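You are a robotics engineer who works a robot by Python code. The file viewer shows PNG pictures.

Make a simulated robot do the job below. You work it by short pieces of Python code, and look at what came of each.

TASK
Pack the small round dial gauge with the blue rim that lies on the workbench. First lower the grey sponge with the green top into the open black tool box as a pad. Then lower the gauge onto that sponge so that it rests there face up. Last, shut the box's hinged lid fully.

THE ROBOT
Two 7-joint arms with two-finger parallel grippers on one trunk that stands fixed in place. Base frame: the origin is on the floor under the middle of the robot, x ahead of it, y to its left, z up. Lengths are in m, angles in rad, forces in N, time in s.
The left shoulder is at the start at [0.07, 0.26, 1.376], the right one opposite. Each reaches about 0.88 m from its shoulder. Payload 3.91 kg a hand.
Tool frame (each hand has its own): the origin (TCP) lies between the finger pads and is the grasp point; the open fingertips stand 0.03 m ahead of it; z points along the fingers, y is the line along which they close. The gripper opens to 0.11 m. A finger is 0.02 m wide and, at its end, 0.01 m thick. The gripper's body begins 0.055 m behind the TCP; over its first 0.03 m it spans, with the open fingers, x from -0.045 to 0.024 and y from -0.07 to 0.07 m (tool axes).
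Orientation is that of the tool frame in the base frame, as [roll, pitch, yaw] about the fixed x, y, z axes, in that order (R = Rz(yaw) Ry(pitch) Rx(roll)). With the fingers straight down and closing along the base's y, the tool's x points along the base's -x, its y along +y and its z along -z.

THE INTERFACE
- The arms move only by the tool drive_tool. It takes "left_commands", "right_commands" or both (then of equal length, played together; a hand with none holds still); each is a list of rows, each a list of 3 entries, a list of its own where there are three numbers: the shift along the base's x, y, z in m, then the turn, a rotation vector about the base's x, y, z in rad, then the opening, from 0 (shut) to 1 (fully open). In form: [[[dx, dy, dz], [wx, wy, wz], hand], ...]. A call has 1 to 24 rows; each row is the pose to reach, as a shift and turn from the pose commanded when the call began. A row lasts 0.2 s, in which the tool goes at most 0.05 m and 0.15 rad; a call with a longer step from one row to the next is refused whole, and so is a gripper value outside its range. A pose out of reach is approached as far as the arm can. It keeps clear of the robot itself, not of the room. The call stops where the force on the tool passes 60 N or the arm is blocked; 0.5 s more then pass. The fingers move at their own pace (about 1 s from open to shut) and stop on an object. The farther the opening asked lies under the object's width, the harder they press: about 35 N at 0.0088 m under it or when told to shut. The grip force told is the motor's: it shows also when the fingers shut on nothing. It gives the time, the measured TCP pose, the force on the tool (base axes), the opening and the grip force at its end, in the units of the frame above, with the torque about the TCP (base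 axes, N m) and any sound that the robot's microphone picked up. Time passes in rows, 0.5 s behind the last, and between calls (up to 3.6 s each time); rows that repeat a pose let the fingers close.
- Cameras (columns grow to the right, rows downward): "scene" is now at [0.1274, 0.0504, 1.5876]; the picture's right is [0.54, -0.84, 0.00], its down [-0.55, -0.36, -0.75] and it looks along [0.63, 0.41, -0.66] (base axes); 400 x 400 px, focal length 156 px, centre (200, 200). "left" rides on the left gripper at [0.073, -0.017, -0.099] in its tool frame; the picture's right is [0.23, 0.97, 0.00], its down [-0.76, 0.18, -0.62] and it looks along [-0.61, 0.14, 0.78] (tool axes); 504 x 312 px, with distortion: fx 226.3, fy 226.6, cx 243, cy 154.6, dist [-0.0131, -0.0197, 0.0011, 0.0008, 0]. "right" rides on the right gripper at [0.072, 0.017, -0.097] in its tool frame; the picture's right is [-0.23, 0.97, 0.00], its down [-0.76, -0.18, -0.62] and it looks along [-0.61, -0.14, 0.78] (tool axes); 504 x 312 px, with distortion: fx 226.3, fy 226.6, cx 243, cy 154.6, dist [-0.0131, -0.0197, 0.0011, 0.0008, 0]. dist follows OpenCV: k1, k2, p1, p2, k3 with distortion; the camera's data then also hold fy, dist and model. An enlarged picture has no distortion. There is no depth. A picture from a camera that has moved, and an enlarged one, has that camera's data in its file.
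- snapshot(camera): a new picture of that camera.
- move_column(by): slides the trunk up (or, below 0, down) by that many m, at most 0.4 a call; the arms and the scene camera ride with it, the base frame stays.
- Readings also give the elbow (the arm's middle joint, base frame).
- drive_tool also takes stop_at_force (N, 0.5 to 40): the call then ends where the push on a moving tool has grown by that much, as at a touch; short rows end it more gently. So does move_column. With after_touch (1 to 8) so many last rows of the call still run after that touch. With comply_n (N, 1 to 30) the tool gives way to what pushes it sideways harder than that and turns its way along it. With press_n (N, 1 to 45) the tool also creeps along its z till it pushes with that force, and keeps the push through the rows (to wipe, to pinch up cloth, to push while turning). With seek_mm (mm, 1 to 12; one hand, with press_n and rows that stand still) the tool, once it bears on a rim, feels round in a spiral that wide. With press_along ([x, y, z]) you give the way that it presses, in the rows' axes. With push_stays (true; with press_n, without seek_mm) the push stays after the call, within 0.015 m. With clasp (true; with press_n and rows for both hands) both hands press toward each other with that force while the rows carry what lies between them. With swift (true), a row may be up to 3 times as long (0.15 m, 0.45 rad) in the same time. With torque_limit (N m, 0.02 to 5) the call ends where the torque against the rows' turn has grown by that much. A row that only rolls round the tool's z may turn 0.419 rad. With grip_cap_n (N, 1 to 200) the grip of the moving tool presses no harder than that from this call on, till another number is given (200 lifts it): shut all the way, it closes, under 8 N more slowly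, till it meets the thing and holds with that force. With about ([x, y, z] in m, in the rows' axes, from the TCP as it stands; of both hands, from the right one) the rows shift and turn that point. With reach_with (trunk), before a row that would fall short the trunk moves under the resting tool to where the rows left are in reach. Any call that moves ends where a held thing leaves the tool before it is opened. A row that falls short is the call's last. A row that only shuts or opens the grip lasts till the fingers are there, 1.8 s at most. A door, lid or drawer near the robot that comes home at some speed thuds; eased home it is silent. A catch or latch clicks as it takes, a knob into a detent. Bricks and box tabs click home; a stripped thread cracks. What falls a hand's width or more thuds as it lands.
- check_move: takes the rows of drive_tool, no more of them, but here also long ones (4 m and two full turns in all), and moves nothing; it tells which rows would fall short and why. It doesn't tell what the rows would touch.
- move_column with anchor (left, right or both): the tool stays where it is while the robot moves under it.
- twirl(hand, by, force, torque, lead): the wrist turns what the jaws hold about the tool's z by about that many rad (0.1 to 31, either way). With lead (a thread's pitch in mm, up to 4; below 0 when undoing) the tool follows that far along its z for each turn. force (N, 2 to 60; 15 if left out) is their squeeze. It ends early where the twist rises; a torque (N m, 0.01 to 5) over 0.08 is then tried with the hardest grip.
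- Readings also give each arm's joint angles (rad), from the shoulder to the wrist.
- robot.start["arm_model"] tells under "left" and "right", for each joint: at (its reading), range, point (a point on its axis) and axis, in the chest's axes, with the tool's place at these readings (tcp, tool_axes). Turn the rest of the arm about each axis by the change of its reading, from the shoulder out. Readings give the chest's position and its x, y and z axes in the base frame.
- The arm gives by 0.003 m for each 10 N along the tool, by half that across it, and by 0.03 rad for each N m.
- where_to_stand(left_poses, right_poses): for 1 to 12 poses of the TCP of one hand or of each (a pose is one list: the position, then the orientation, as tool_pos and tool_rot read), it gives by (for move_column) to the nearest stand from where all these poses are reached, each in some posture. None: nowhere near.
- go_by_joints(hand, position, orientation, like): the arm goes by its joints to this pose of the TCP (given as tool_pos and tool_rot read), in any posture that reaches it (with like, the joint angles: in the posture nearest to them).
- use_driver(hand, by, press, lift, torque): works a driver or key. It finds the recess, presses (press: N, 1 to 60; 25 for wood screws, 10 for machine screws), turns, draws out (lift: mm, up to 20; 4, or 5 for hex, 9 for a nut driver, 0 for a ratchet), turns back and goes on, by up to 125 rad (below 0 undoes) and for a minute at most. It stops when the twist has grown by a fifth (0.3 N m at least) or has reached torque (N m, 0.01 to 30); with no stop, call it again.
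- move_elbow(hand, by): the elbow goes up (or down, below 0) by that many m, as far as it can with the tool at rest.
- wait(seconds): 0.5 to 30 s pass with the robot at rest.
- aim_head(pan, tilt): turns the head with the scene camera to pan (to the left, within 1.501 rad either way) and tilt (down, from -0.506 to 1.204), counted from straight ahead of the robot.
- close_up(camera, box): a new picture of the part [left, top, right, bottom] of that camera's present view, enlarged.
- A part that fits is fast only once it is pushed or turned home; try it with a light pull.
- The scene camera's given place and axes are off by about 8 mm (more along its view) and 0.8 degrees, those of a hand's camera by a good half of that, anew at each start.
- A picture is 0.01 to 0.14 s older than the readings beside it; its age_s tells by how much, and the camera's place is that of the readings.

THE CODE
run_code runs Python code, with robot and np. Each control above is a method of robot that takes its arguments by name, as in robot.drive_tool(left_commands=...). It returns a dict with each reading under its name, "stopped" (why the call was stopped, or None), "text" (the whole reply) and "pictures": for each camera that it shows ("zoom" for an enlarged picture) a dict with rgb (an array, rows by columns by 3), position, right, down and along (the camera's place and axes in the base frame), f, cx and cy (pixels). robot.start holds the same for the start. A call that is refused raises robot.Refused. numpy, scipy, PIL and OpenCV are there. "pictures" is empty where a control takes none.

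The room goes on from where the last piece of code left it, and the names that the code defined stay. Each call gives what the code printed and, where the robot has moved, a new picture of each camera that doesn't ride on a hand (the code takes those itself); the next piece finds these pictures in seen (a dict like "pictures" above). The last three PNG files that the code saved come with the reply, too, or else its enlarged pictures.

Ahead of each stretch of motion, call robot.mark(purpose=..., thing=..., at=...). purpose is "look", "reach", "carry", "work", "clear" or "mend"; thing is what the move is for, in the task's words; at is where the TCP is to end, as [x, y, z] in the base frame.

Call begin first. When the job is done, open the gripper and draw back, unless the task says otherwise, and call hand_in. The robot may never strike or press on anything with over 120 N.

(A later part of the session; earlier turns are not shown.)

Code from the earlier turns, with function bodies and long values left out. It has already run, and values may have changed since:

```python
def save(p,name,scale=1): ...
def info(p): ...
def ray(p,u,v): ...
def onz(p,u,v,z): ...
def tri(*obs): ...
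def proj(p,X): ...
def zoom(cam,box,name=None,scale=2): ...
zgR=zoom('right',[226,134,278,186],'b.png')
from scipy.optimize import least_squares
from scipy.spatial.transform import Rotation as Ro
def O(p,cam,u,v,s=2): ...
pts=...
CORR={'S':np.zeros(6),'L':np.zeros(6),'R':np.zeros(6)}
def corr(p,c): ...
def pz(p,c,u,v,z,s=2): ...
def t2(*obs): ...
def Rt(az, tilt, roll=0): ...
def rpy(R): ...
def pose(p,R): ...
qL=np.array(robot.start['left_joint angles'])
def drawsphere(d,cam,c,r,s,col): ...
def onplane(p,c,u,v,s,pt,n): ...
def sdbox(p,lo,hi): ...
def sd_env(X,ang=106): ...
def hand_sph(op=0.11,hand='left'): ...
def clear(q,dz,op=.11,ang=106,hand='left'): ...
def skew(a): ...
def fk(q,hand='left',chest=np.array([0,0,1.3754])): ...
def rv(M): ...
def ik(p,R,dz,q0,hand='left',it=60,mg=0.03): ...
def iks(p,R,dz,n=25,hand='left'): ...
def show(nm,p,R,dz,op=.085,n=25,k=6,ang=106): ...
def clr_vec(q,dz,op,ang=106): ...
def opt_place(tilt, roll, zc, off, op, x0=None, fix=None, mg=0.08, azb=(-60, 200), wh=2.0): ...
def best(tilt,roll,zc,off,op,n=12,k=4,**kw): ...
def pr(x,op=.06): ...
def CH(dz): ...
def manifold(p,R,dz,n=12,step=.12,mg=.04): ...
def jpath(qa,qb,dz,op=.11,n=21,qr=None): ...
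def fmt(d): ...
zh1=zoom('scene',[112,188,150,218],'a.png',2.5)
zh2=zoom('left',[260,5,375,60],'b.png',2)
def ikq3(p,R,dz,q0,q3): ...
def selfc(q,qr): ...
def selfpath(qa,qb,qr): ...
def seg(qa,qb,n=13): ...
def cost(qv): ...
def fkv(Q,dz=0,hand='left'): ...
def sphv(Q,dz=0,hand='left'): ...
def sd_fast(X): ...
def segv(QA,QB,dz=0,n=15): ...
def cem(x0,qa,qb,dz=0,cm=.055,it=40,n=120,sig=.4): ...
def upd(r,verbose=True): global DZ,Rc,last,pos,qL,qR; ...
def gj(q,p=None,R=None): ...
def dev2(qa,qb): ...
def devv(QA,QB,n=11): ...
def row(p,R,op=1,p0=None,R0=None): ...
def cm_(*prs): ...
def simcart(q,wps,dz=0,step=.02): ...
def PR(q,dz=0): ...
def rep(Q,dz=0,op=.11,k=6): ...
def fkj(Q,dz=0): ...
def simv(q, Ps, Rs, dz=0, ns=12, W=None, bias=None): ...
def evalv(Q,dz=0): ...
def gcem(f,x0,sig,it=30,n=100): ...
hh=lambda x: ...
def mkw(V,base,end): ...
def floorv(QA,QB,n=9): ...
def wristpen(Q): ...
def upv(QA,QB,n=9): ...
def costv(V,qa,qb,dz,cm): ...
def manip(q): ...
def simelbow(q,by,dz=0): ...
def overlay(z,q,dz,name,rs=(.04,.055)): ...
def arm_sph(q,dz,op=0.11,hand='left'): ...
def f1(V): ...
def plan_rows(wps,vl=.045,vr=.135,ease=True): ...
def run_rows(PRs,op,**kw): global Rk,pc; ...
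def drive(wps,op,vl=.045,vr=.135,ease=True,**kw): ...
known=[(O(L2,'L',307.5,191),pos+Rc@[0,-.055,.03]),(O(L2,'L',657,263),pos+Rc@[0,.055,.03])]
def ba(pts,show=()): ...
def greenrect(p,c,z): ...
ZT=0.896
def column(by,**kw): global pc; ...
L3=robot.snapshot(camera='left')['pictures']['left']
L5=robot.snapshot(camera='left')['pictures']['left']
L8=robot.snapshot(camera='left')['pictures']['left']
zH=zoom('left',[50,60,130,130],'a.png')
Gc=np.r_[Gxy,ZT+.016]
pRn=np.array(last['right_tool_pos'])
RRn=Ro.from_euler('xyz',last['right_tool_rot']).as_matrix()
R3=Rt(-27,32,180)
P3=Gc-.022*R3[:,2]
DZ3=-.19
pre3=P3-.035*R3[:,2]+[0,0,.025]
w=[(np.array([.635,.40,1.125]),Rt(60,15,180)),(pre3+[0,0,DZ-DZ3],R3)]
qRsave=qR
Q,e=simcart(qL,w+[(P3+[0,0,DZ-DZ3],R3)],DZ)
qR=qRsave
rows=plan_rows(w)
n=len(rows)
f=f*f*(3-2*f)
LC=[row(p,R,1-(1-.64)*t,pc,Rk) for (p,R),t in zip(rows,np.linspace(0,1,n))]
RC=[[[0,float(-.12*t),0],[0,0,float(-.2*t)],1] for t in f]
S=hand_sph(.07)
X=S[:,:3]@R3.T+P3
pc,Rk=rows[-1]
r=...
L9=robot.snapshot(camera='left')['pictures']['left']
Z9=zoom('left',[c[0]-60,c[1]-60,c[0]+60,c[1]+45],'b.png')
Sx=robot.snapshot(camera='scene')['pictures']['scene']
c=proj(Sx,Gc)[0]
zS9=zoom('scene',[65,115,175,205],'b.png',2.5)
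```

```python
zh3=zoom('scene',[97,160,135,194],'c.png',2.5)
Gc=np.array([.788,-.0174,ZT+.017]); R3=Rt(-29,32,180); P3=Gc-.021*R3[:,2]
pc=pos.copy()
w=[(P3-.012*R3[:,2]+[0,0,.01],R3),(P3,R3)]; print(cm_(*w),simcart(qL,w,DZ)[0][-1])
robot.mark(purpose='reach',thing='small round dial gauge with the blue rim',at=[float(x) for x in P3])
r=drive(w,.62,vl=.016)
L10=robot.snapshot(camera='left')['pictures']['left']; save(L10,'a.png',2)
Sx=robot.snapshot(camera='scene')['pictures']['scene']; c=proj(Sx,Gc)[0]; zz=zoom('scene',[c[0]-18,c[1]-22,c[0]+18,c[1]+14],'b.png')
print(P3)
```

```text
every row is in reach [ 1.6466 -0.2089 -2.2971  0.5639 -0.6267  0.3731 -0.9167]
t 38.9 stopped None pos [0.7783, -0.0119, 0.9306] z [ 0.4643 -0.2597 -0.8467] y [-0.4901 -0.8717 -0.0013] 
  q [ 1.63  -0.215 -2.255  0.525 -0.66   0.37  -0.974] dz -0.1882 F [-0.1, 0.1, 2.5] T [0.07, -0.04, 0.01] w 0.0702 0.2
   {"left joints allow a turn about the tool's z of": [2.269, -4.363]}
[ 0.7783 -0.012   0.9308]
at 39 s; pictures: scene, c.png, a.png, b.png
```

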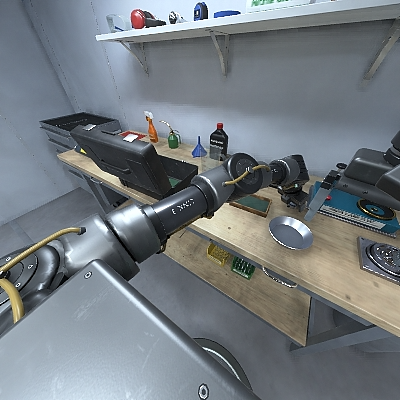

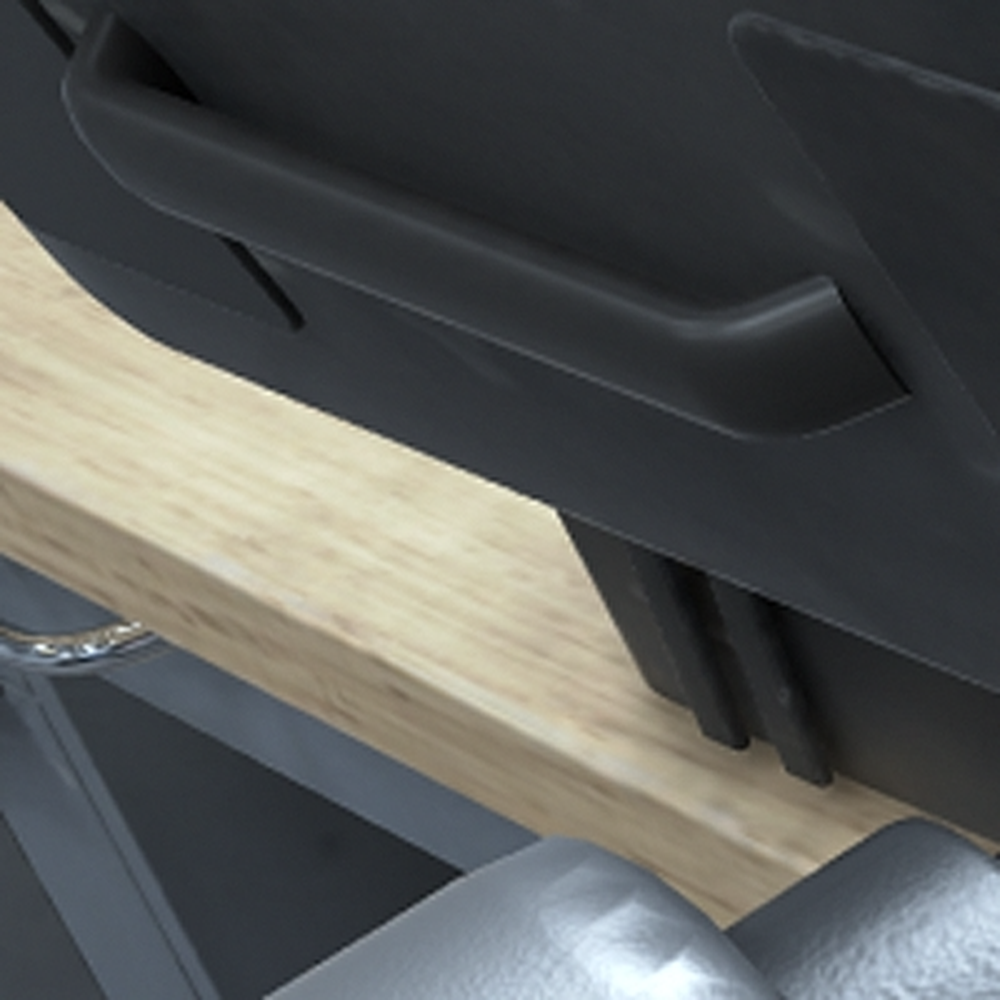

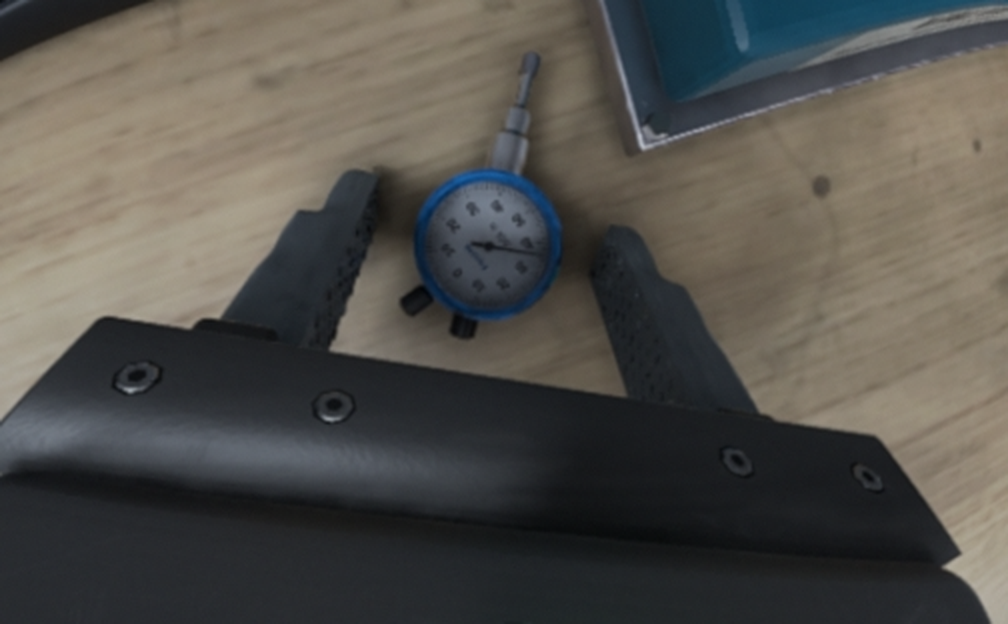

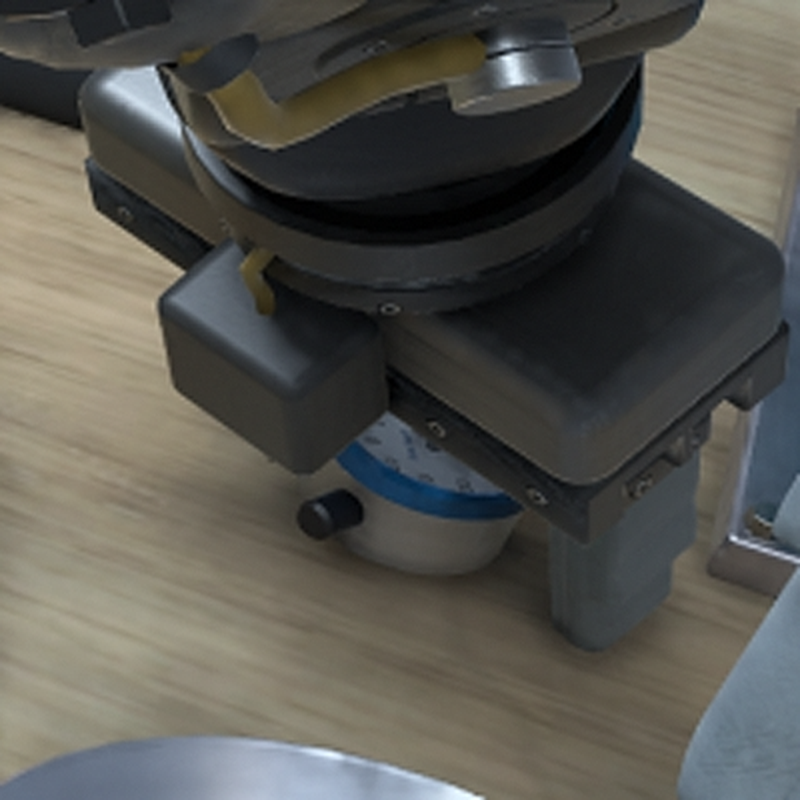

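```python
ZT=0.900
pts['g'].append(O(L10,'L',489,246)); pts['T_h'].append(O(L10,'L',821,186)); pts['stem'].append(O(L10,'L',531,61))
pts['T_k2'].append(O(L3,'L',757,87))
def ba(pts,show=()):
    names=list(pts)
    X0=np.array([tri(*[(p,u,v) for p,c,u,v in pts[n]])[0] for n in names])
    def res(x):
        C={'S':x[0:6],'L':x[6:12],'R':x[12:18]}; X=x[18:].reshape(-1,3); r=[]; cache={}
        def cc(p,c):
            if id(p) not in cache: cache[id(p)]=corr(p,C[c])
            return cache[id(p)]
        for n,Xi in zip(names,X):
            for p,c,u,v in pts[n]:
                o,d=ray(cc(p,c),u,v); w=Xi-o; D=np.linalg.norm(w); r+=list((w/D-d)/np.hypot(.0015,.001/D))
            if n.startswith('T_'): r.append((Xi[2]-ZT)/0.0005)
        for (p,c,u,v),Xi in known:
            o,d=ray(cc(p,c),u,v); w=Xi-o; w/=np.linalg.norm(w); r+=list((w-d)/0.015)
        for c,sp,sr in (('S',.005,.008),('L',.003,.005),('R',.003,.005)):
            r+=list(C[c][:3]/(sp*np.array([1,1,1.6])))+list(C[c][3:]/sr)
        return np.array(r)
    s=least_squares(res,np.r_[np.zeros(18),X0.ravel()],loss='soft_l1'); x=s.x
    CORR.update({'S':x[0:6],'L':x[6:12],'R':x[12:18]})
    print('cost',s.cost); print({k:v.round(4) for k,v in CORR.items()})
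    out=dict(zip(names,x[18:].reshape(-1,3)))
    for n in show: print(n,out[n].round(4),tri(*[(corr(p,c),u,v) for p,c,u,v in pts[n]])[1])
    return out
P=ba(pts,['g','stem','knobS','T_h','k1a','k2b','l1','l4','m3','floorFL'])
g=pz(L10,'L',489,246,P['g'][2]); print(g,Rc.T@(g-pos),Rc.T@(P['knobS']-pos))
```

```text
cost 10.55046079475115
{'S': array([-0.0023,  0.0014, -0.0062,  0.0001, -0.0075,  0.0075]), 'L': array([-0.0018,  0.0045,  0.006 ,  0.0053,  0.002 ,  0.0042]), 'R': array([ 0.0004,  0.0001, -0.0096,  0.0015, -0.0045,  0.    ])}
g [ 0.7875 -0.0163  0.9206] [0.0005, 0.0006, 0.0001, 0.0004, 0.001]
stem [ 0.8343 -0.0467  0.9113] [0.0003, 0.0003, 0.0002, 0.0004, 0.0002]
knobS [0.7775 0.0122 0.9149] [0.0004, 0.0002, 0.0004, 0.0003]
T_h [ 0.77 -0.14  0.9 ] [0.0004, 0.0005, 0.0007]
k1a [0.6928 0.4939 1.0216] [0.0008, 0.0006, 0.0006]
k2b [0.681  0.7622 1.0232] [0.0006, 0.0008, 0.0003]
l1 [0.4056 0.4855 1.2224] [0.0003, 0.0003]
l4 [0.4367 0.4871 1.2305] [0.0002, 0.0002]
m3 [0.4257 0.7521 1.2308] [0.0001, 0.0001]
floorFL [0.6625 0.8141 0.9082] [0.0006, 0.0006]
[ 0.7878 -0.0171  0.9206] [ 0.0038 -0.0001  0.0142] [-0.019  -0.0206  0.0067]
at 39 s; pictures: none, as the robot has not moved
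```

```python
r=run_rows([(pc+[0,0,.0016],Rk),(pc+[0,0,.0016],Rk)],[.55,0],grip_cap_n=20)
Pg3=pos.copy(); Rg3=Rc.copy()
L11=robot.snapshot(camera='left')['pictures']['left']; save(L11,'a.png',2)
```

```text
t 40.8 stopped None pos [0.78, -0.0131, 0.9302] z [ 0.4626 -0.2593 -0.8478] y [-0.4896 -0.8719 -0.0005] 
  q [ 1.627 -0.222 -2.264  0.508 -0.66   0.38  -0.976] dz -0.1883 F [0.5, 0.2, 0.5] T [0.02, 0.01, -0.03] w 0.041 20.7
   {"left joints allow a turn about the tool's z of": [2.269, -4.189]}
at 41 s; pictures: scene, a.png
```

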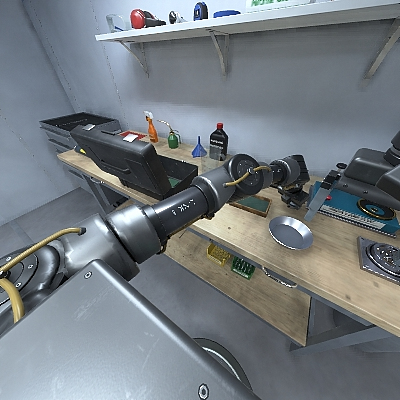

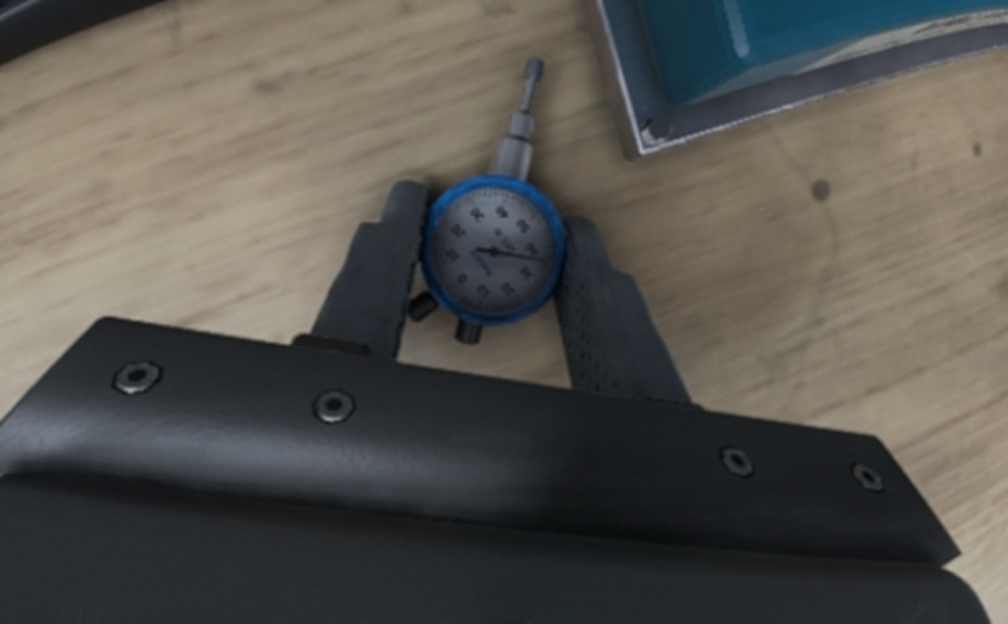

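```python
H=np.array([0.4755,0.619,1.022])
gT=Rg3.T@(pz(L11,'L',494,252,.9206)-Pg3); print('face in tool',gT)
bT=Rg3.T@(np.r_[pz(L11,'L',494,252,.9206)[:2],ZT]-Pg3)
for z in(.931,.934): print(greenrect(L8,'L',z))
rr=greenrect(L8,'L',.934); SPt=np.array([rr[0][0]/1e3,rr[0][1]/1e3+.001,.934])
R4=Rt(93,31,180); P4=SPt-R4@bT; print(P4)
robot.mark(purpose='carry',thing='small round dial gauge with the blue rim',at=[float(x) for x in P4])
r=column(.05-DZ)
L12=robot.snapshot(camera='left')['pictures']['left']; save(L12,'a.png',2)
pc=pos.copy()
w=[(np.array([.69,.24,1.17]),Rt(25,32,180)),(P4+[.015,-.05,.165],Rt(80,31,180)),(P4+[0,.003,.13],R4),(P4+[0,.003,.10],R4)]
Q,e=simcart(qL,w+[(P4,R4)],DZ); print(e,cm_(*w,(P4,R4))); rep(Q,DZ,.05,k=10)
```

```text
face in tool [0.0017 0.0006 0.0124]
((584.641357421875, 545.375), (95.24409484863281, 64.91352081298828), 3.1491661071777344)
((584.4146728515625, 545.769287109375), (94.10902404785156, 64.13990020751953), 3.1491494178771973)
[0.5842 0.5393 0.9643]
t 44.3 stopped None pos [0.7804, -0.0126, 1.1686] z [ 0.4626 -0.2593 -0.8478] y [-0.4896 -0.8719 -0.0005] 
  q [ 1.628 -0.22  -2.26   0.513 -0.66   0.377 -0.974] dz 0.0502 F [0.4, -0.1, -0.9] T [-0.02, -0.02, -0.01] w 0.0411 20.1
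0 every row is in reach
  clearance arm 0.023 hand 0.020 self [0.1017 0.1128]
     [ 1.7126  0.0373 -2.0945  1.007  -0.8134 -0.0248 -0.7072] [0.7515 0.0659 1.1694] [0.4474 0.247  1.464 ] 0.229
     [ 1.7439  0.1885 -2.0585  1.2445 -0.9671 -0.21   -0.4062] [0.7235 0.145  1.1697] [0.4436 0.3038 1.4764] 0.213
     [ 1.761   0.3064 -2.0488  1.3801 -1.1264 -0.299  -0.1158] [0.6956 0.2242 1.1699] [0.435  0.3477 1.4816] 0.204
     [ 1.7534  0.4037 -2.0577  1.4352 -1.249  -0.3293  0.1296] [0.6686 0.2987 1.1604] [0.4253 0.3832 1.4767] 0.193
     [ 1.736   0.496  -2.0734  1.4301 -1.3376 -0.3218  0.323 ] [0.6419 0.372  1.1485] [0.4134 0.416  1.468 ] 0.158
     [ 1.7129  0.5843 -2.0908  1.3644 -1.3948 -0.2878  0.4581] [0.6153 0.4453 1.1365] [0.3992 0.4461 1.4574] 0.123
     [ 1.6536  0.6411 -2.1122  1.1976 -1.4012 -0.2337  0.5298] [0.5917 0.5158 1.1118] [0.3893 0.4649 1.4363] 0.104
     [ 1.5123  0.6075 -2.1354  0.9996 -1.2976 -0.2029  0.5243] [0.5842 0.5418 1.0477] [0.3941 0.4543 1.3902] 0.084
     [ 1.3265  0.5002 -2.165   0.751  -1.142  -0.1548  0.4644] [0.5842 0.5393 0.9643] [0.3999 0.4188 1.3256] 0.023
at 44 s; pictures: scene, a.png
```

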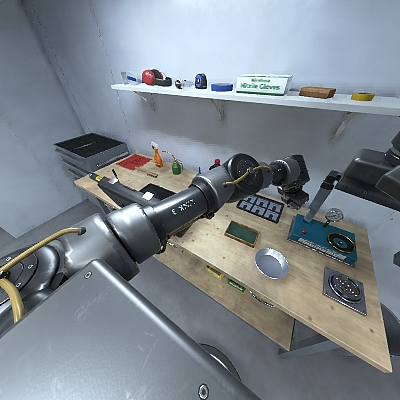

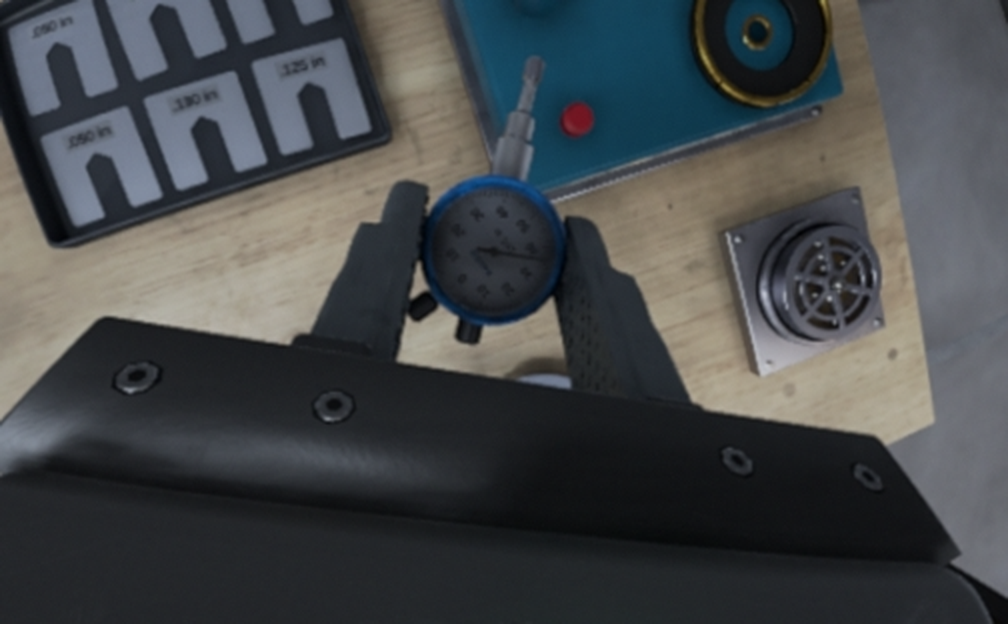

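```python
w=[(np.array([.695,.24,1.16]),Rt(25,32,180)),(P4+[.018,-.05,.15],Rt(78,31,180)),(P4+[0,.003,.115],R4),(P4+[0,.002,.05],R4)]
rows=plan_rows(w,.04,.125); print(len(rows))
r=run_rows(rows,0)
print(clear(qL,DZ,.05))
Q,e=simcart(qL,[(P4,R4)],DZ); rep(Q,DZ,.065,k=2); print(clr_vec(Q[-1],DZ,.065)[0][7:])
L13=robot.snapshot(camera='left')['pictures']['left']; save(L13,'a.png',2)
zz=zoom('scene',[130,160,210,240],'b.png',2.5)
zz=zoom('right',[400,40,504,160],'c.png')
```

```text
20
t 48.8 stopped None pos [0.5841, 0.5429, 1.0139] z [-0.0234  0.5162 -0.8562] y [ 0.9991  0.043  -0.0014] 
  q [ 1.457  0.576 -2.178  0.937 -1.223 -0.18   0.513] dz 0.0479 F [0.0, 0.0, -1.3] T [-0.02, -0.02, 0.05] w 0.0411 21.1
   {"left joints allow a turn about the tool's z of": [3.665, -2.793]}
{'arm': ('lid', 0.064), 'hand': ('wall', 0.043)}
  clearance arm 0.023 hand 0.020 self [0.3244 0.2167]
     [ 1.3393  0.5    -2.1923  0.7672 -1.1369 -0.1391  0.4828] [0.5842 0.5393 0.9643] [0.4008 0.4191 1.327 ] 0.023
[0.0444 0.0464 0.0308 0.025  0.0309 0.0471 0.0658 0.0816 0.0974 0.1004 0.0856 0.0508 0.0538 0.0233]
at 49 s; pictures: scene, a.png, b.png, c.png
```

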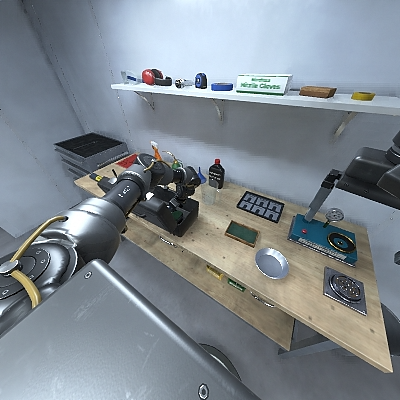

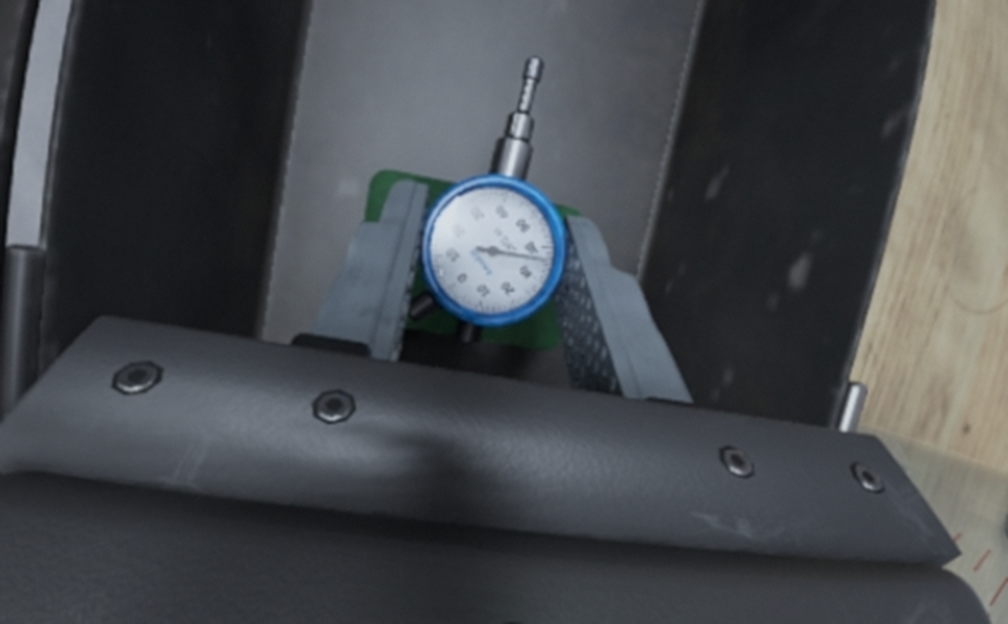

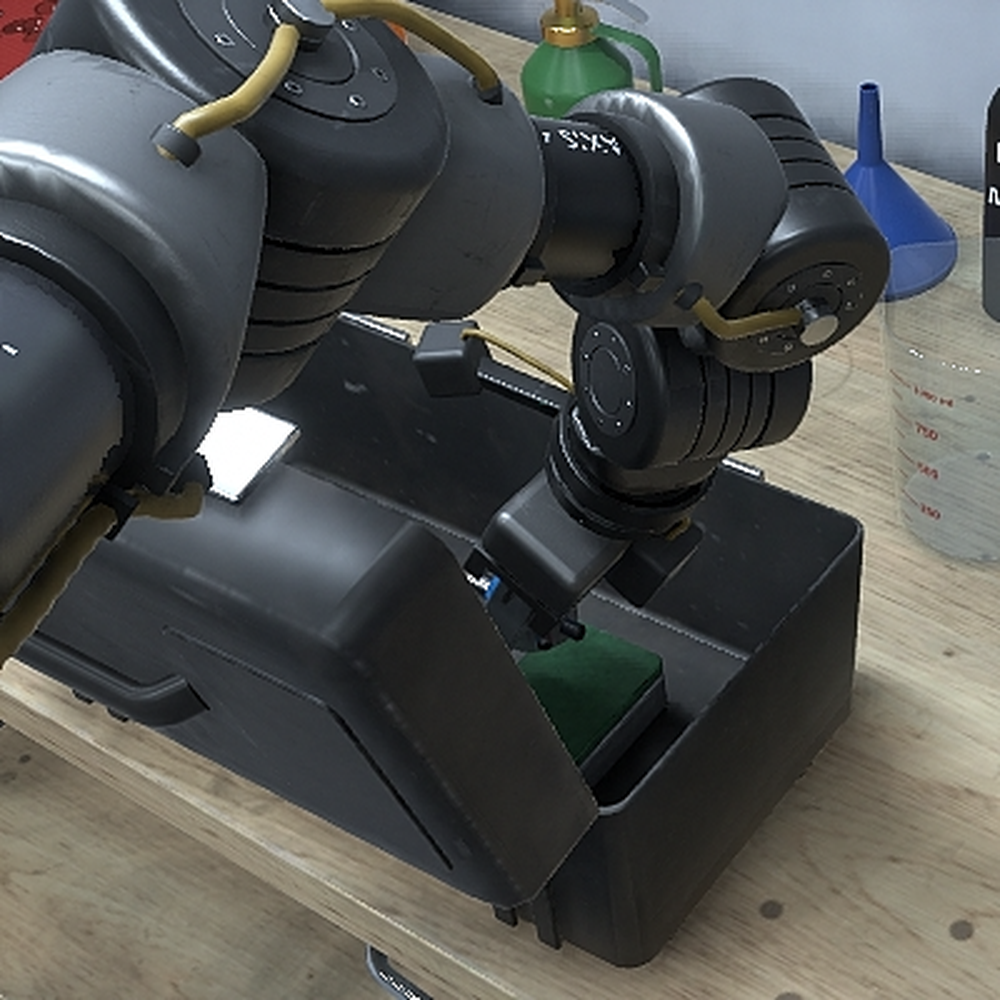

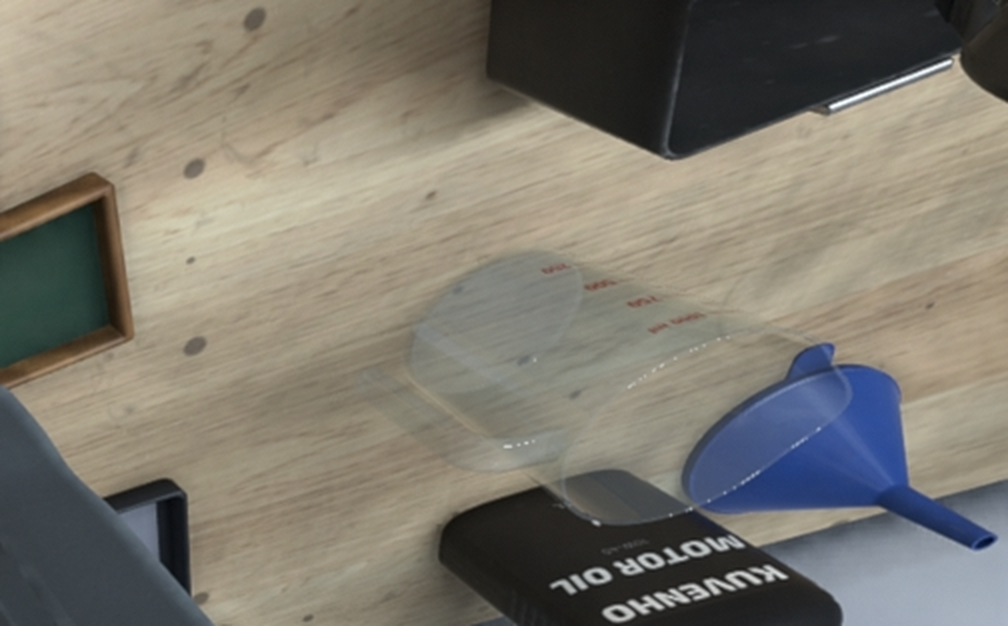

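```python
a,b=pz(L13,'L',372,168,.934),pz(L13,'L',558,350,.934); print(a,b,(a+b)/2,'gauge',pos+Rc@bT)
zH3=zoom('left',[0,95,60,175],'c.png')
tgt=P4+[0,0.0005,-.002]
r=drive([(tgt,R4)],0,vl=.005,ease=False,stop_at_force=2.0)
print(clear(qL,DZ,.065),'gauge bottom',pos+Rc@bT)
L14=robot.snapshot(camera='left')['pictures']['left']; save(L14,'a.png',2)
zz=zoom('scene',[160,198,196,234],'b.png',2.5)
```

```text
[0.5354 0.5739 0.934 ] [0.6322 0.5157 0.934 ] [0.5838 0.5448 0.934 ] gauge [0.5843 0.5504 0.9836]
t 51.8 stopped stopped in row 11 (left hand): the force on the tool changed by as much as was asked; the commanded pose now lies on the row's line, as far along as the tool got pos [0.5843, 0.5398, 0.9674] z [-0.0208  0.5146 -0.8572] y [0.9992 0.041  0.0003] 
  q [ 1.326  0.52  -2.115  0.771 -1.164 -0.199  0.442] dz 0.0485 F [-0.1, -0.2, 0.3] T [0.01, -0.02, -0.02] w 0.0411 20.2
   {"left joints allow a turn about the tool's z of": [3.665, -6.283], 'stopped in row 11 (left hand)': "the force on the tool changed by as much as was asked; the commanded pose now lies on the row's line, as far along as the tool got"}
  OFF by [0.0001 0.     0.0051]
{'arm': ('lid', 0.024), 'hand': ('wall', 0.022)} gauge bottom [0.5846 0.5473 0.9371]
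at 52 s; pictures: scene, c.png, a.png, b.png
```

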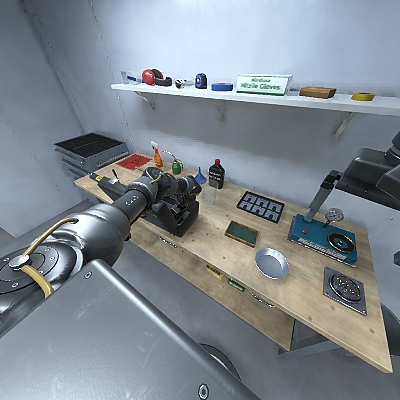

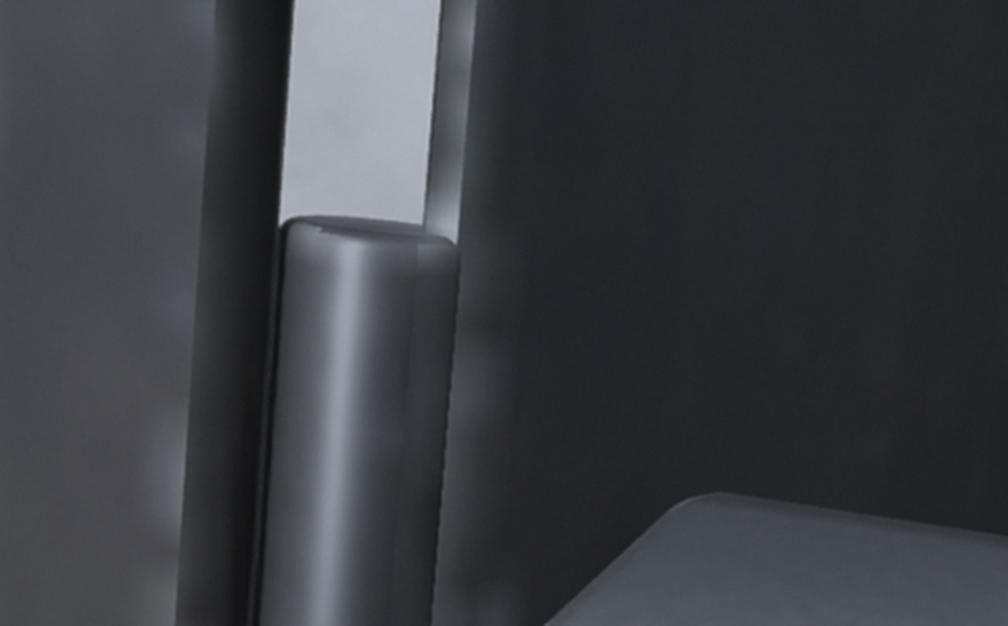

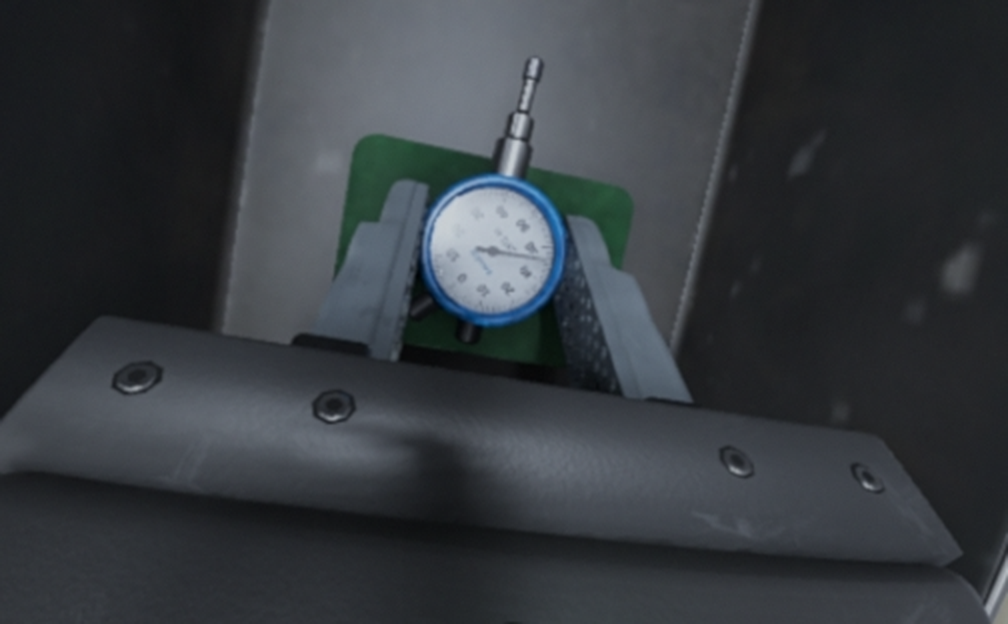

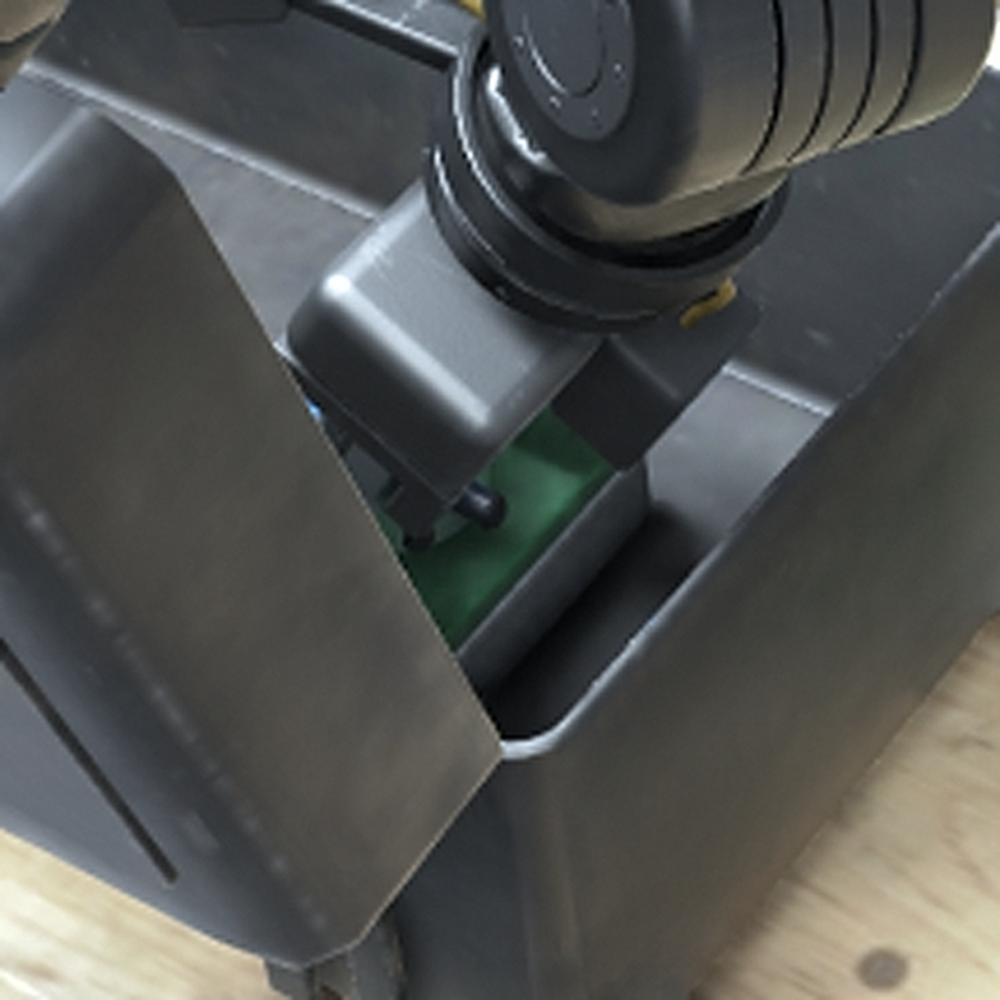

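```python
for z in(.932,.935,.938):
    a,b=pz(L14,'L',349,175,z),pz(L14,'L',631,228,z); print(z,np.linalg.norm(a-b),(a+b)/2)
for z in(.93,): print('ref',greenrect(L3,'L',z))
print('hinge barrel end',t2(O(zH,'L',472,358),O(zH3,'L',370,232),O(L5,'L',143,251)))
for z in(1.018,1.022,1.026): print(pz(zH,'L',474,380,z),pz(zH3,'L',368,260,z), np.linalg.norm(pz(zH,'L',420,380,z)-pz(zH,'L',528,385,z)))
# handle
print('foot R low',t2(O(zh1,'S',849,668,2.5),O(zh3,'S',909,395,2.5)))
print('foot R up',t2(O(zh1,'S',795,598,2.5),O(zh3,'S',832,280,2.5)))
print('foot L up',t2(O(zh1,'S',152,291,2.5),O(zh3,'S',105,13,2.5)))
print('bar R',t2(O(zh1,'S',690,675,2.5),O(zh3,'S',700,375,2.5)))
print('bar L',t2(O(zh1,'S',155,400,2.5),O(zh3,'S',100,135,2.5)))
print('panel corner',t2(O(zh1,'S',742,472,2.5),O(zh3,'S',733,20,2.5)))
print('latch',t2(O(zh1,'S',897,177,2.5),O(zS9,'S',603,335,2.5)),P['l1'])
```

```text
0.932 0.09592731623474099 [0.5838 0.564  0.932 ]
0.935 0.09401808336697787 [0.5835 0.5636 0.935 ]
0.938 0.09211568813182691 [0.5832 0.5633 0.938 ]
ref ((669.3688354492188, 354.6039123535156), (94.80309295654297, 64.2026596069336), 0.6917319893836975)
hinge barrel end (array([0.4802, 0.528 , 1.0233]), [0.0003, 0.0008, 0.0011])
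[0.4773 0.5243 1.018 ] [0.4751 0.5249 1.018 ] 0.008276472678623428
[0.4795 0.5257 1.022 ] [0.4783 0.5258 1.022 ] 0.007983107164506793
[0.4816 0.527  1.026 ] [0.4815 0.5266 1.026 ] 0.007864477096412676
foot R low (array([0.4005, 0.5354, 1.0991]), [0.0003, 0.0003])
foot R up (array([0.3952, 0.5351, 1.1201]), [0.0004, 0.0004])
foot L up (array([0.3887, 0.6981, 1.1193]), [0.0001, 0.0001])
bar R (array([0.3783, 0.5452, 1.1107]), [0.0006, 0.0006])
bar L (array([0.3755, 0.6853, 1.1086]), [0.0002, 0.0002])
panel corner (array([0.381 , 0.5119, 1.1704]), [0.0002, 0.0002])
latch (array([0.4048, 0.4855, 1.223 ]), [0.0001, 0.0001]) [0.4056 0.4855 1.2224]
at 52 s; pictures: none, as the robot has not moved
```

```python
low=pc+[0,0,-.002]
r=run_rows([(low,Rk)],0)
top=pc+[0,0,.115]
robot.mark(purpose='clear',thing='small round dial gauge with the blue rim',at=[float(x) for x in top])
up=plan_rows([(top,Rk)],vl=.025)
r=run_rows([(pc,Rk)]+up,.62)
L15=robot.snapshot(camera='left')['pictures']['left']; save(L15,'a.png',2)
c=proj(L15,SPt)[0]; Z15=zoom('left',[c[0]-65,c[1]-55,c[0]+65,c[1]+35],'c.png')
zz=zoom('scene',[160,198,196,234],'b.png',2.5)
```

```text
t 52.2 stopped None pos [0.5838, 0.5396, 0.9672] z [-0.0255  0.5178 -0.8551] y [ 0.999   0.0441 -0.0031] 
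  q [ 1.321  0.513 -2.115  0.757 -1.162 -0.195  0.436] dz 0.0499 F [-0.1, 0.8, 1.9] T [0.06, 0.02, -0.01] w 0.0411 20.3
   {"left joints allow a turn about the tool's z of": [3.665, -6.283]}
t 54.6 stopped None pos [0.583, 0.5411, 1.0803] z [-0.0255  0.5178 -0.8551] y [ 0.999   0.0441 -0.0031] 
  q [ 1.578  0.639 -2.11   1.075 -1.368 -0.22   0.536] dz 0.0499 F [0.1, 0.6, 0.3] T [-0.02, -0.01, 0.0] w 0.0678 0.1
   {"left joints allow a turn about the tool's z of": [3.665, -2.443]}
at 55 s; pictures: scene, a.png, c.png, b.png
```

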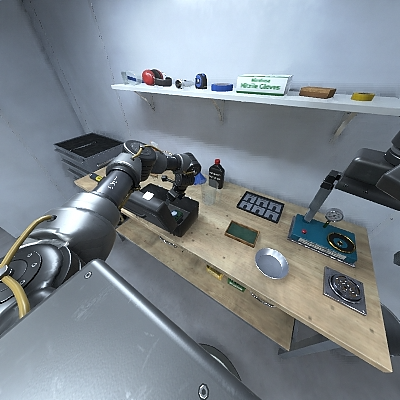

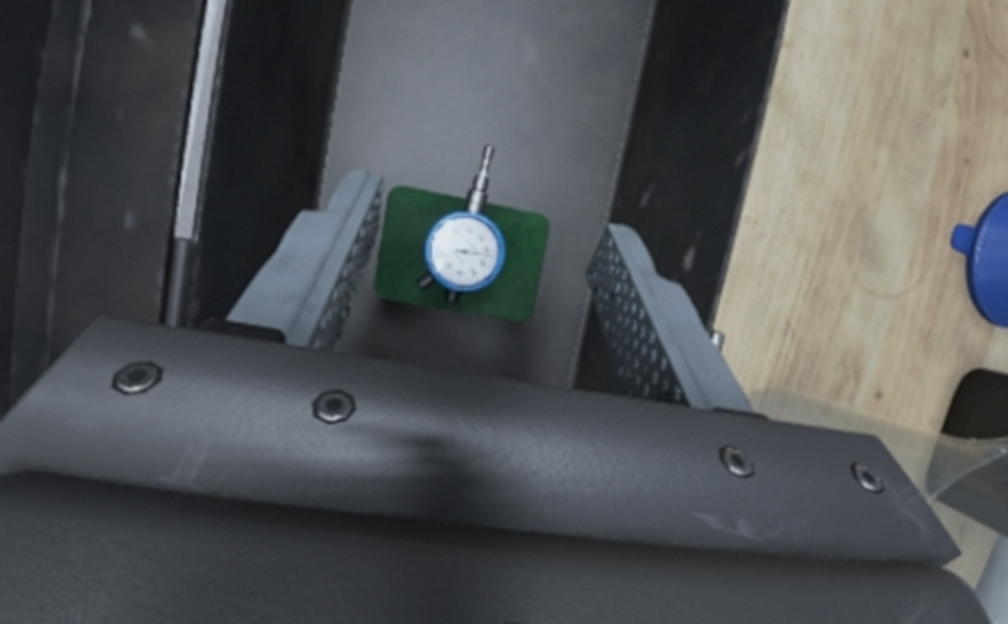

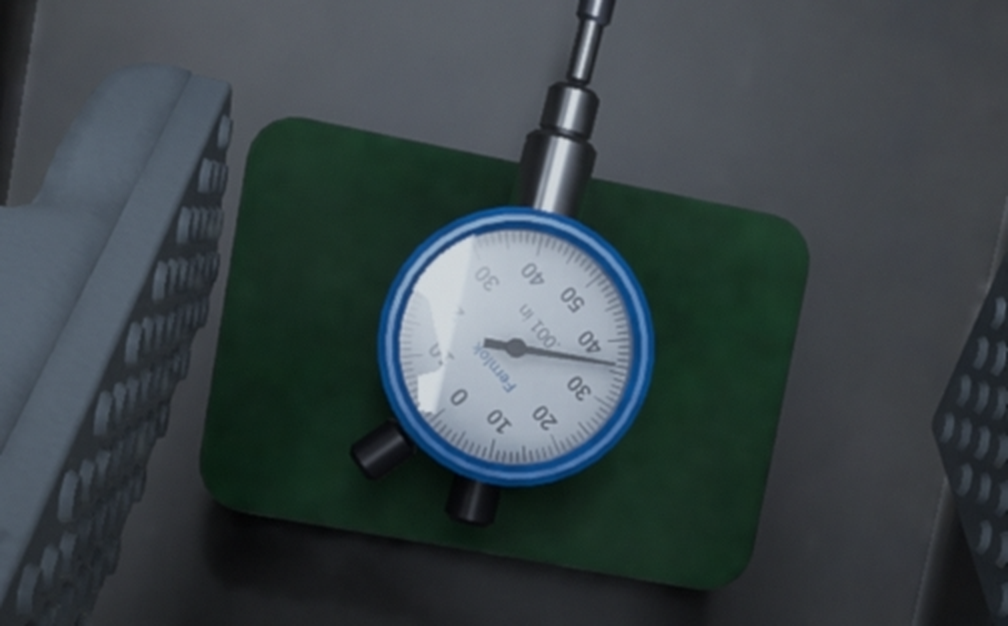

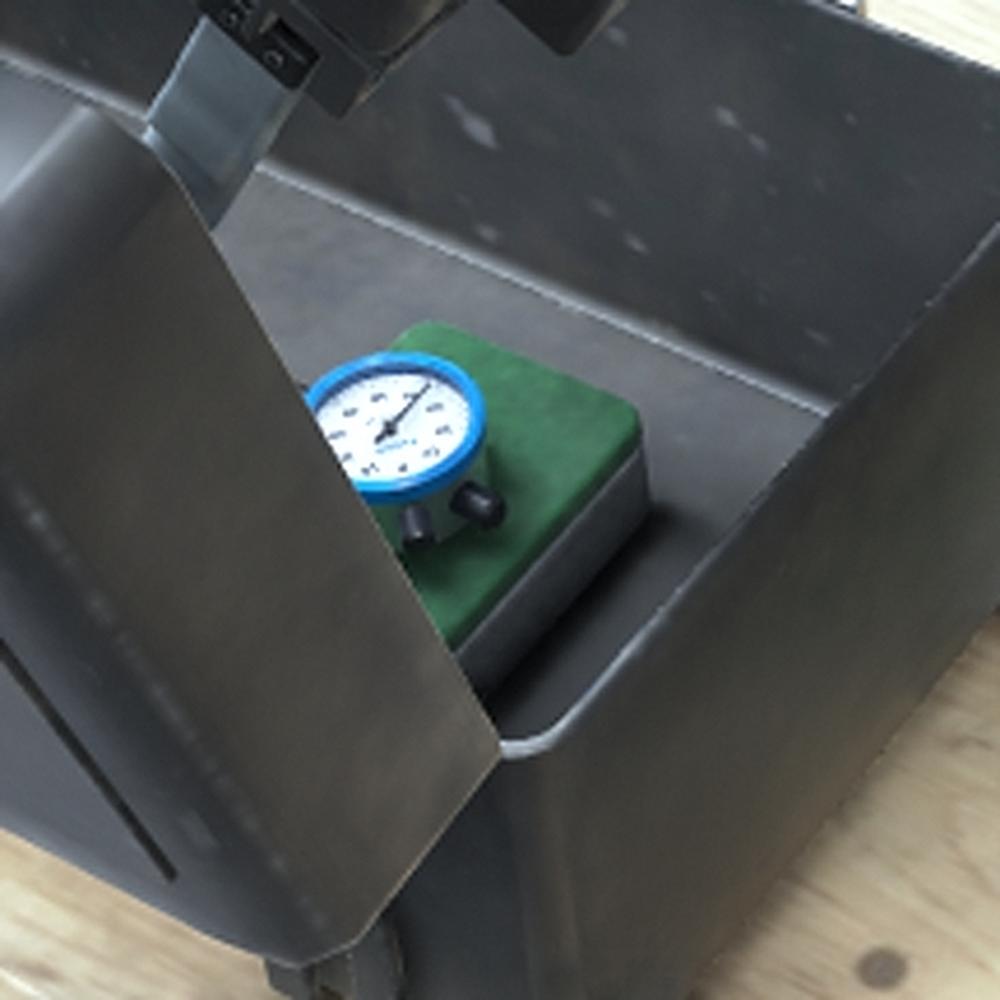

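```python
YAW=np.radians(2.55); RB=Ro.from_euler('z',YAW).as_matrix(); H=np.array([0.476,0.620,1.023]); A0=104.7
def RL(ang): return RB@Ro.from_euler('y',-ang,degrees=True).as_matrix()
RLID=Ro.from_euler('y',-A0,degrees=True).as_matrix()
def tolid(X): return RL(A0).T@(np.array(X)-H)
for nm in('l1','l2','l3','l4','m1','m3'): print(nm,tolid(P[nm]))
print('keepers',RB.T@(P['k1a']-H),RB.T@(P['k2b']-H))
print('feet',tolid([0.4005,0.5354,1.0991]),tolid([0.3952,0.5351,1.1201]),tolid([0.3887,0.6981,1.1193]))
for uv in((200,191),(850,336)): print('bar outer',tolid(onplane(zh2,'L',*uv,2,H+RL(A0)@[.112,0,0],RL(A0)[:,0])))
for uv in((300,262),(650,403)): print('bar low edge',tolid(onplane(zh3,'S',*uv,2.5,H+RL(A0)@[0,0,.076],RL(A0)[:,2])))
def lidpose(ang,beta=25,gam=0,back=0,hy=-.02,u=.105,n=.073):
    Rl=Ro.from_euler('y',-gam,degrees=True).as_matrix()@Rt(90,beta,180)
    pl=np.array([u,hy,n])-(.021+back)*Rl[:,2]
    return H+RL(ang)@pl,RL(ang)@Rl
for beta in(10,25):
  for gam in(0,-8):
    p,R=lidpose(0,beta,gam); q,e=ikq3(p,R,DZ,qL,-2.1); print('beta',beta,'gam',gam,q,e)
    for ang in(25,50,75,A0):
        Q,e=simcart(q,[lidpose(a,beta,gam) for a in np.linspace(ang-20,ang,5)],DZ); q=Q[-1]; print('   ',ang,q,round(e,4),fk(q,'left',CH(DZ))[2][3],clear(q,DZ,.05,ang))
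    Q,e=simcart(q,[lidpose(A0,beta,gam,.05)],DZ); print('    pre',Q[-1],e)
```

```text
l1 [ 0.2123 -0.1312  0.0232]
l2 [ 0.2122 -0.0926  0.0238]
l3 [ 0.2138 -0.0925 -0.0085]
l4 [ 0.2122 -0.131  -0.0089]
m1 [0.2106 0.0962 0.0227]
m3 [ 0.2122  0.1342 -0.0098]
keepers [ 0.211  -0.1356 -0.0014] [0.2111 0.1329 0.0002]
feet [ 0.0937 -0.0812  0.0573] [ 0.1154 -0.0812  0.0571] [0.1144 0.0819 0.0566]
bar outer [ 0.112  -0.057   0.0748]
bar outer [0.112  0.0605 0.0744]
bar low edge [0.0991 0.0266 0.076 ]
bar low edge [ 0.098  -0.0497  0.076 ]
beta 10 gam 0 [ 1.6533  0.7787 -2.1     0.827  -1.2758  0.1847  0.1287] 0.0
    25 [ 1.7636  1.2825 -1.9544  1.6352 -1.0306 -0.2852  0.3877] 0 [0.2047 0.6145 1.4401] {'arm': ('lid', 0.1), 'hand': ('lid', 0.01)}
    50 [ 1.6692  1.6617 -2.0264  2.0238 -0.3963 -0.569   0.135 ] 0 [0.0646 0.6393 1.4114] {'arm': ('lid', 0.1), 'hand': ('lid', 0.01)}
    75 [ 1.4225  1.6444 -2.5346  2.0549  0.9681 -0.4462 -0.3945] 0 [0.056  0.6386 1.4019] {'arm': ('lid', 0.1), 'hand': ('lid', 0.01)}
    104.7 [-0.4333  1.0942 -0.7275  1.6443  1.4361  0.0844 -0.4476] 0 [0.0102 0.5867 1.2415] {'arm': ('lid', 0.1), 'hand': ('lid', 0.01)}
    pre [-0.6077  1.0127 -0.5888  1.6711  1.4355  0.2    -0.4715] 0
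beta 10 gam -8 [ 1.5546  0.5016 -2.5193  0.3475 -1.3086  0.6993 -0.0404] 0.0
    25 [ 1.6115  1.2035 -1.7012  1.4899 -1.2557 -0.239   0.3326] 0 [0.2345 0.602  1.4282] {'arm': ('lid', 0.098), 'hand': ('lid', 0.006)}
    50 [ 1.4935  1.6002 -1.7316  1.9857 -0.6947 -0.5156  0.2787] 0 [0.0889 0.639  1.4191] {'arm': ('lid', 0.098), 'hand': ('lid', 0.006)}
    75 [ 1.3149  1.7352 -2.2324  2.1093  0.6009 -0.513  -0.301 ] 0 [0.0285 0.6372 1.4167] {'arm': ('lid', 0.098), 'hand': ('lid', 0.006)}
    104.7 [-0.4415  1.2248 -0.8318  1.7615  1.4356 -0.055  -0.486 ] 0 [0.0246 0.6081 1.281 ] {'arm': ('lid', 0.098), 'hand': ('lid', 0.006)}
    pre [-0.6947  1.1487 -0.6225  1.8158  1.4347  0.0614 -0.5358] 0
beta 25 gam 0 [ 1.6466  0.7444 -2.1     0.9792 -1.3298 -0.1077  0.3094] 0.0
    25 [ 1.7687  1.1585 -2.0267  1.7017 -1.1813 -0.5551  0.6454] 0 [0.2462 0.5954 1.447 ] {'arm': ('lid', 0.087), 'hand': ('lid', 0.009)}
    50 [ 1.683   1.5301 -2.0744  2.0972 -0.5463 -0.978   0.3678] 0 [0.1138 0.6369 1.4155] {'arm': ('lid', 0.087), 'hand': ('lid', 0.009)}
    75 [ 0.813   1.4462 -2.0298  2.1323  1.4361 -0.7962 -0.744 ] 0 [0.1146 0.6319 1.3643] {'arm': ('lid', 0.087), 'hand': ('lid', 0.009)}
    104.7 [-0.4254  0.9586 -0.6074  1.7851  1.4361 -0.0844 -0.6864] 0 [-0.0027  0.5594  1.2036] {'arm': ('lid', 0.087), 'hand': ('lid', 0.009)}
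    pre [-0.5591  0.8686 -0.5294  1.845   1.4358  0.0321 -0.7417] 0
beta 25 gam -8 [ 1.5727  0.5921 -2.1     0.6271 -1.4312  0.0035  0.0782] 0.0
    25 [ 1.7196  1.0911 -1.9322  1.5803 -1.3237 -0.4553  0.5918] 0 [0.2697 0.5822 1.4445] {'arm': ('lid', 0.086), 'hand': ('lid', 0.005)}
    50 [ 1.6743  1.4553 -1.937   2.0557 -0.9438 -0.877   0.5993] 0 [0.143  0.6324 1.422 ] {'arm': ('lid', 0.086), 'hand': ('lid', 0.005)}
    75 [ 1.2928  1.5334 -2.3919  2.1871  1.1226 -0.912  -0.616 ] 0 [0.0976 0.6373 1.3941] {'arm': ('lid', 0.086), 'hand': ('lid', 0.005)}
    104.7 [-0.4539  1.0626 -0.6576  1.8928  1.4356 -0.2247 -0.7574] 0 [0.0038 0.5813 1.2343] {'arm': ('lid', 0.086), 'hand': ('lid', 0.005)}
    pre [-0.6208  0.9711 -0.5485  1.9792  1.4356 -0.1062 -0.8409] 0
at 55 s; pictures: none, as the robot has not moved
```

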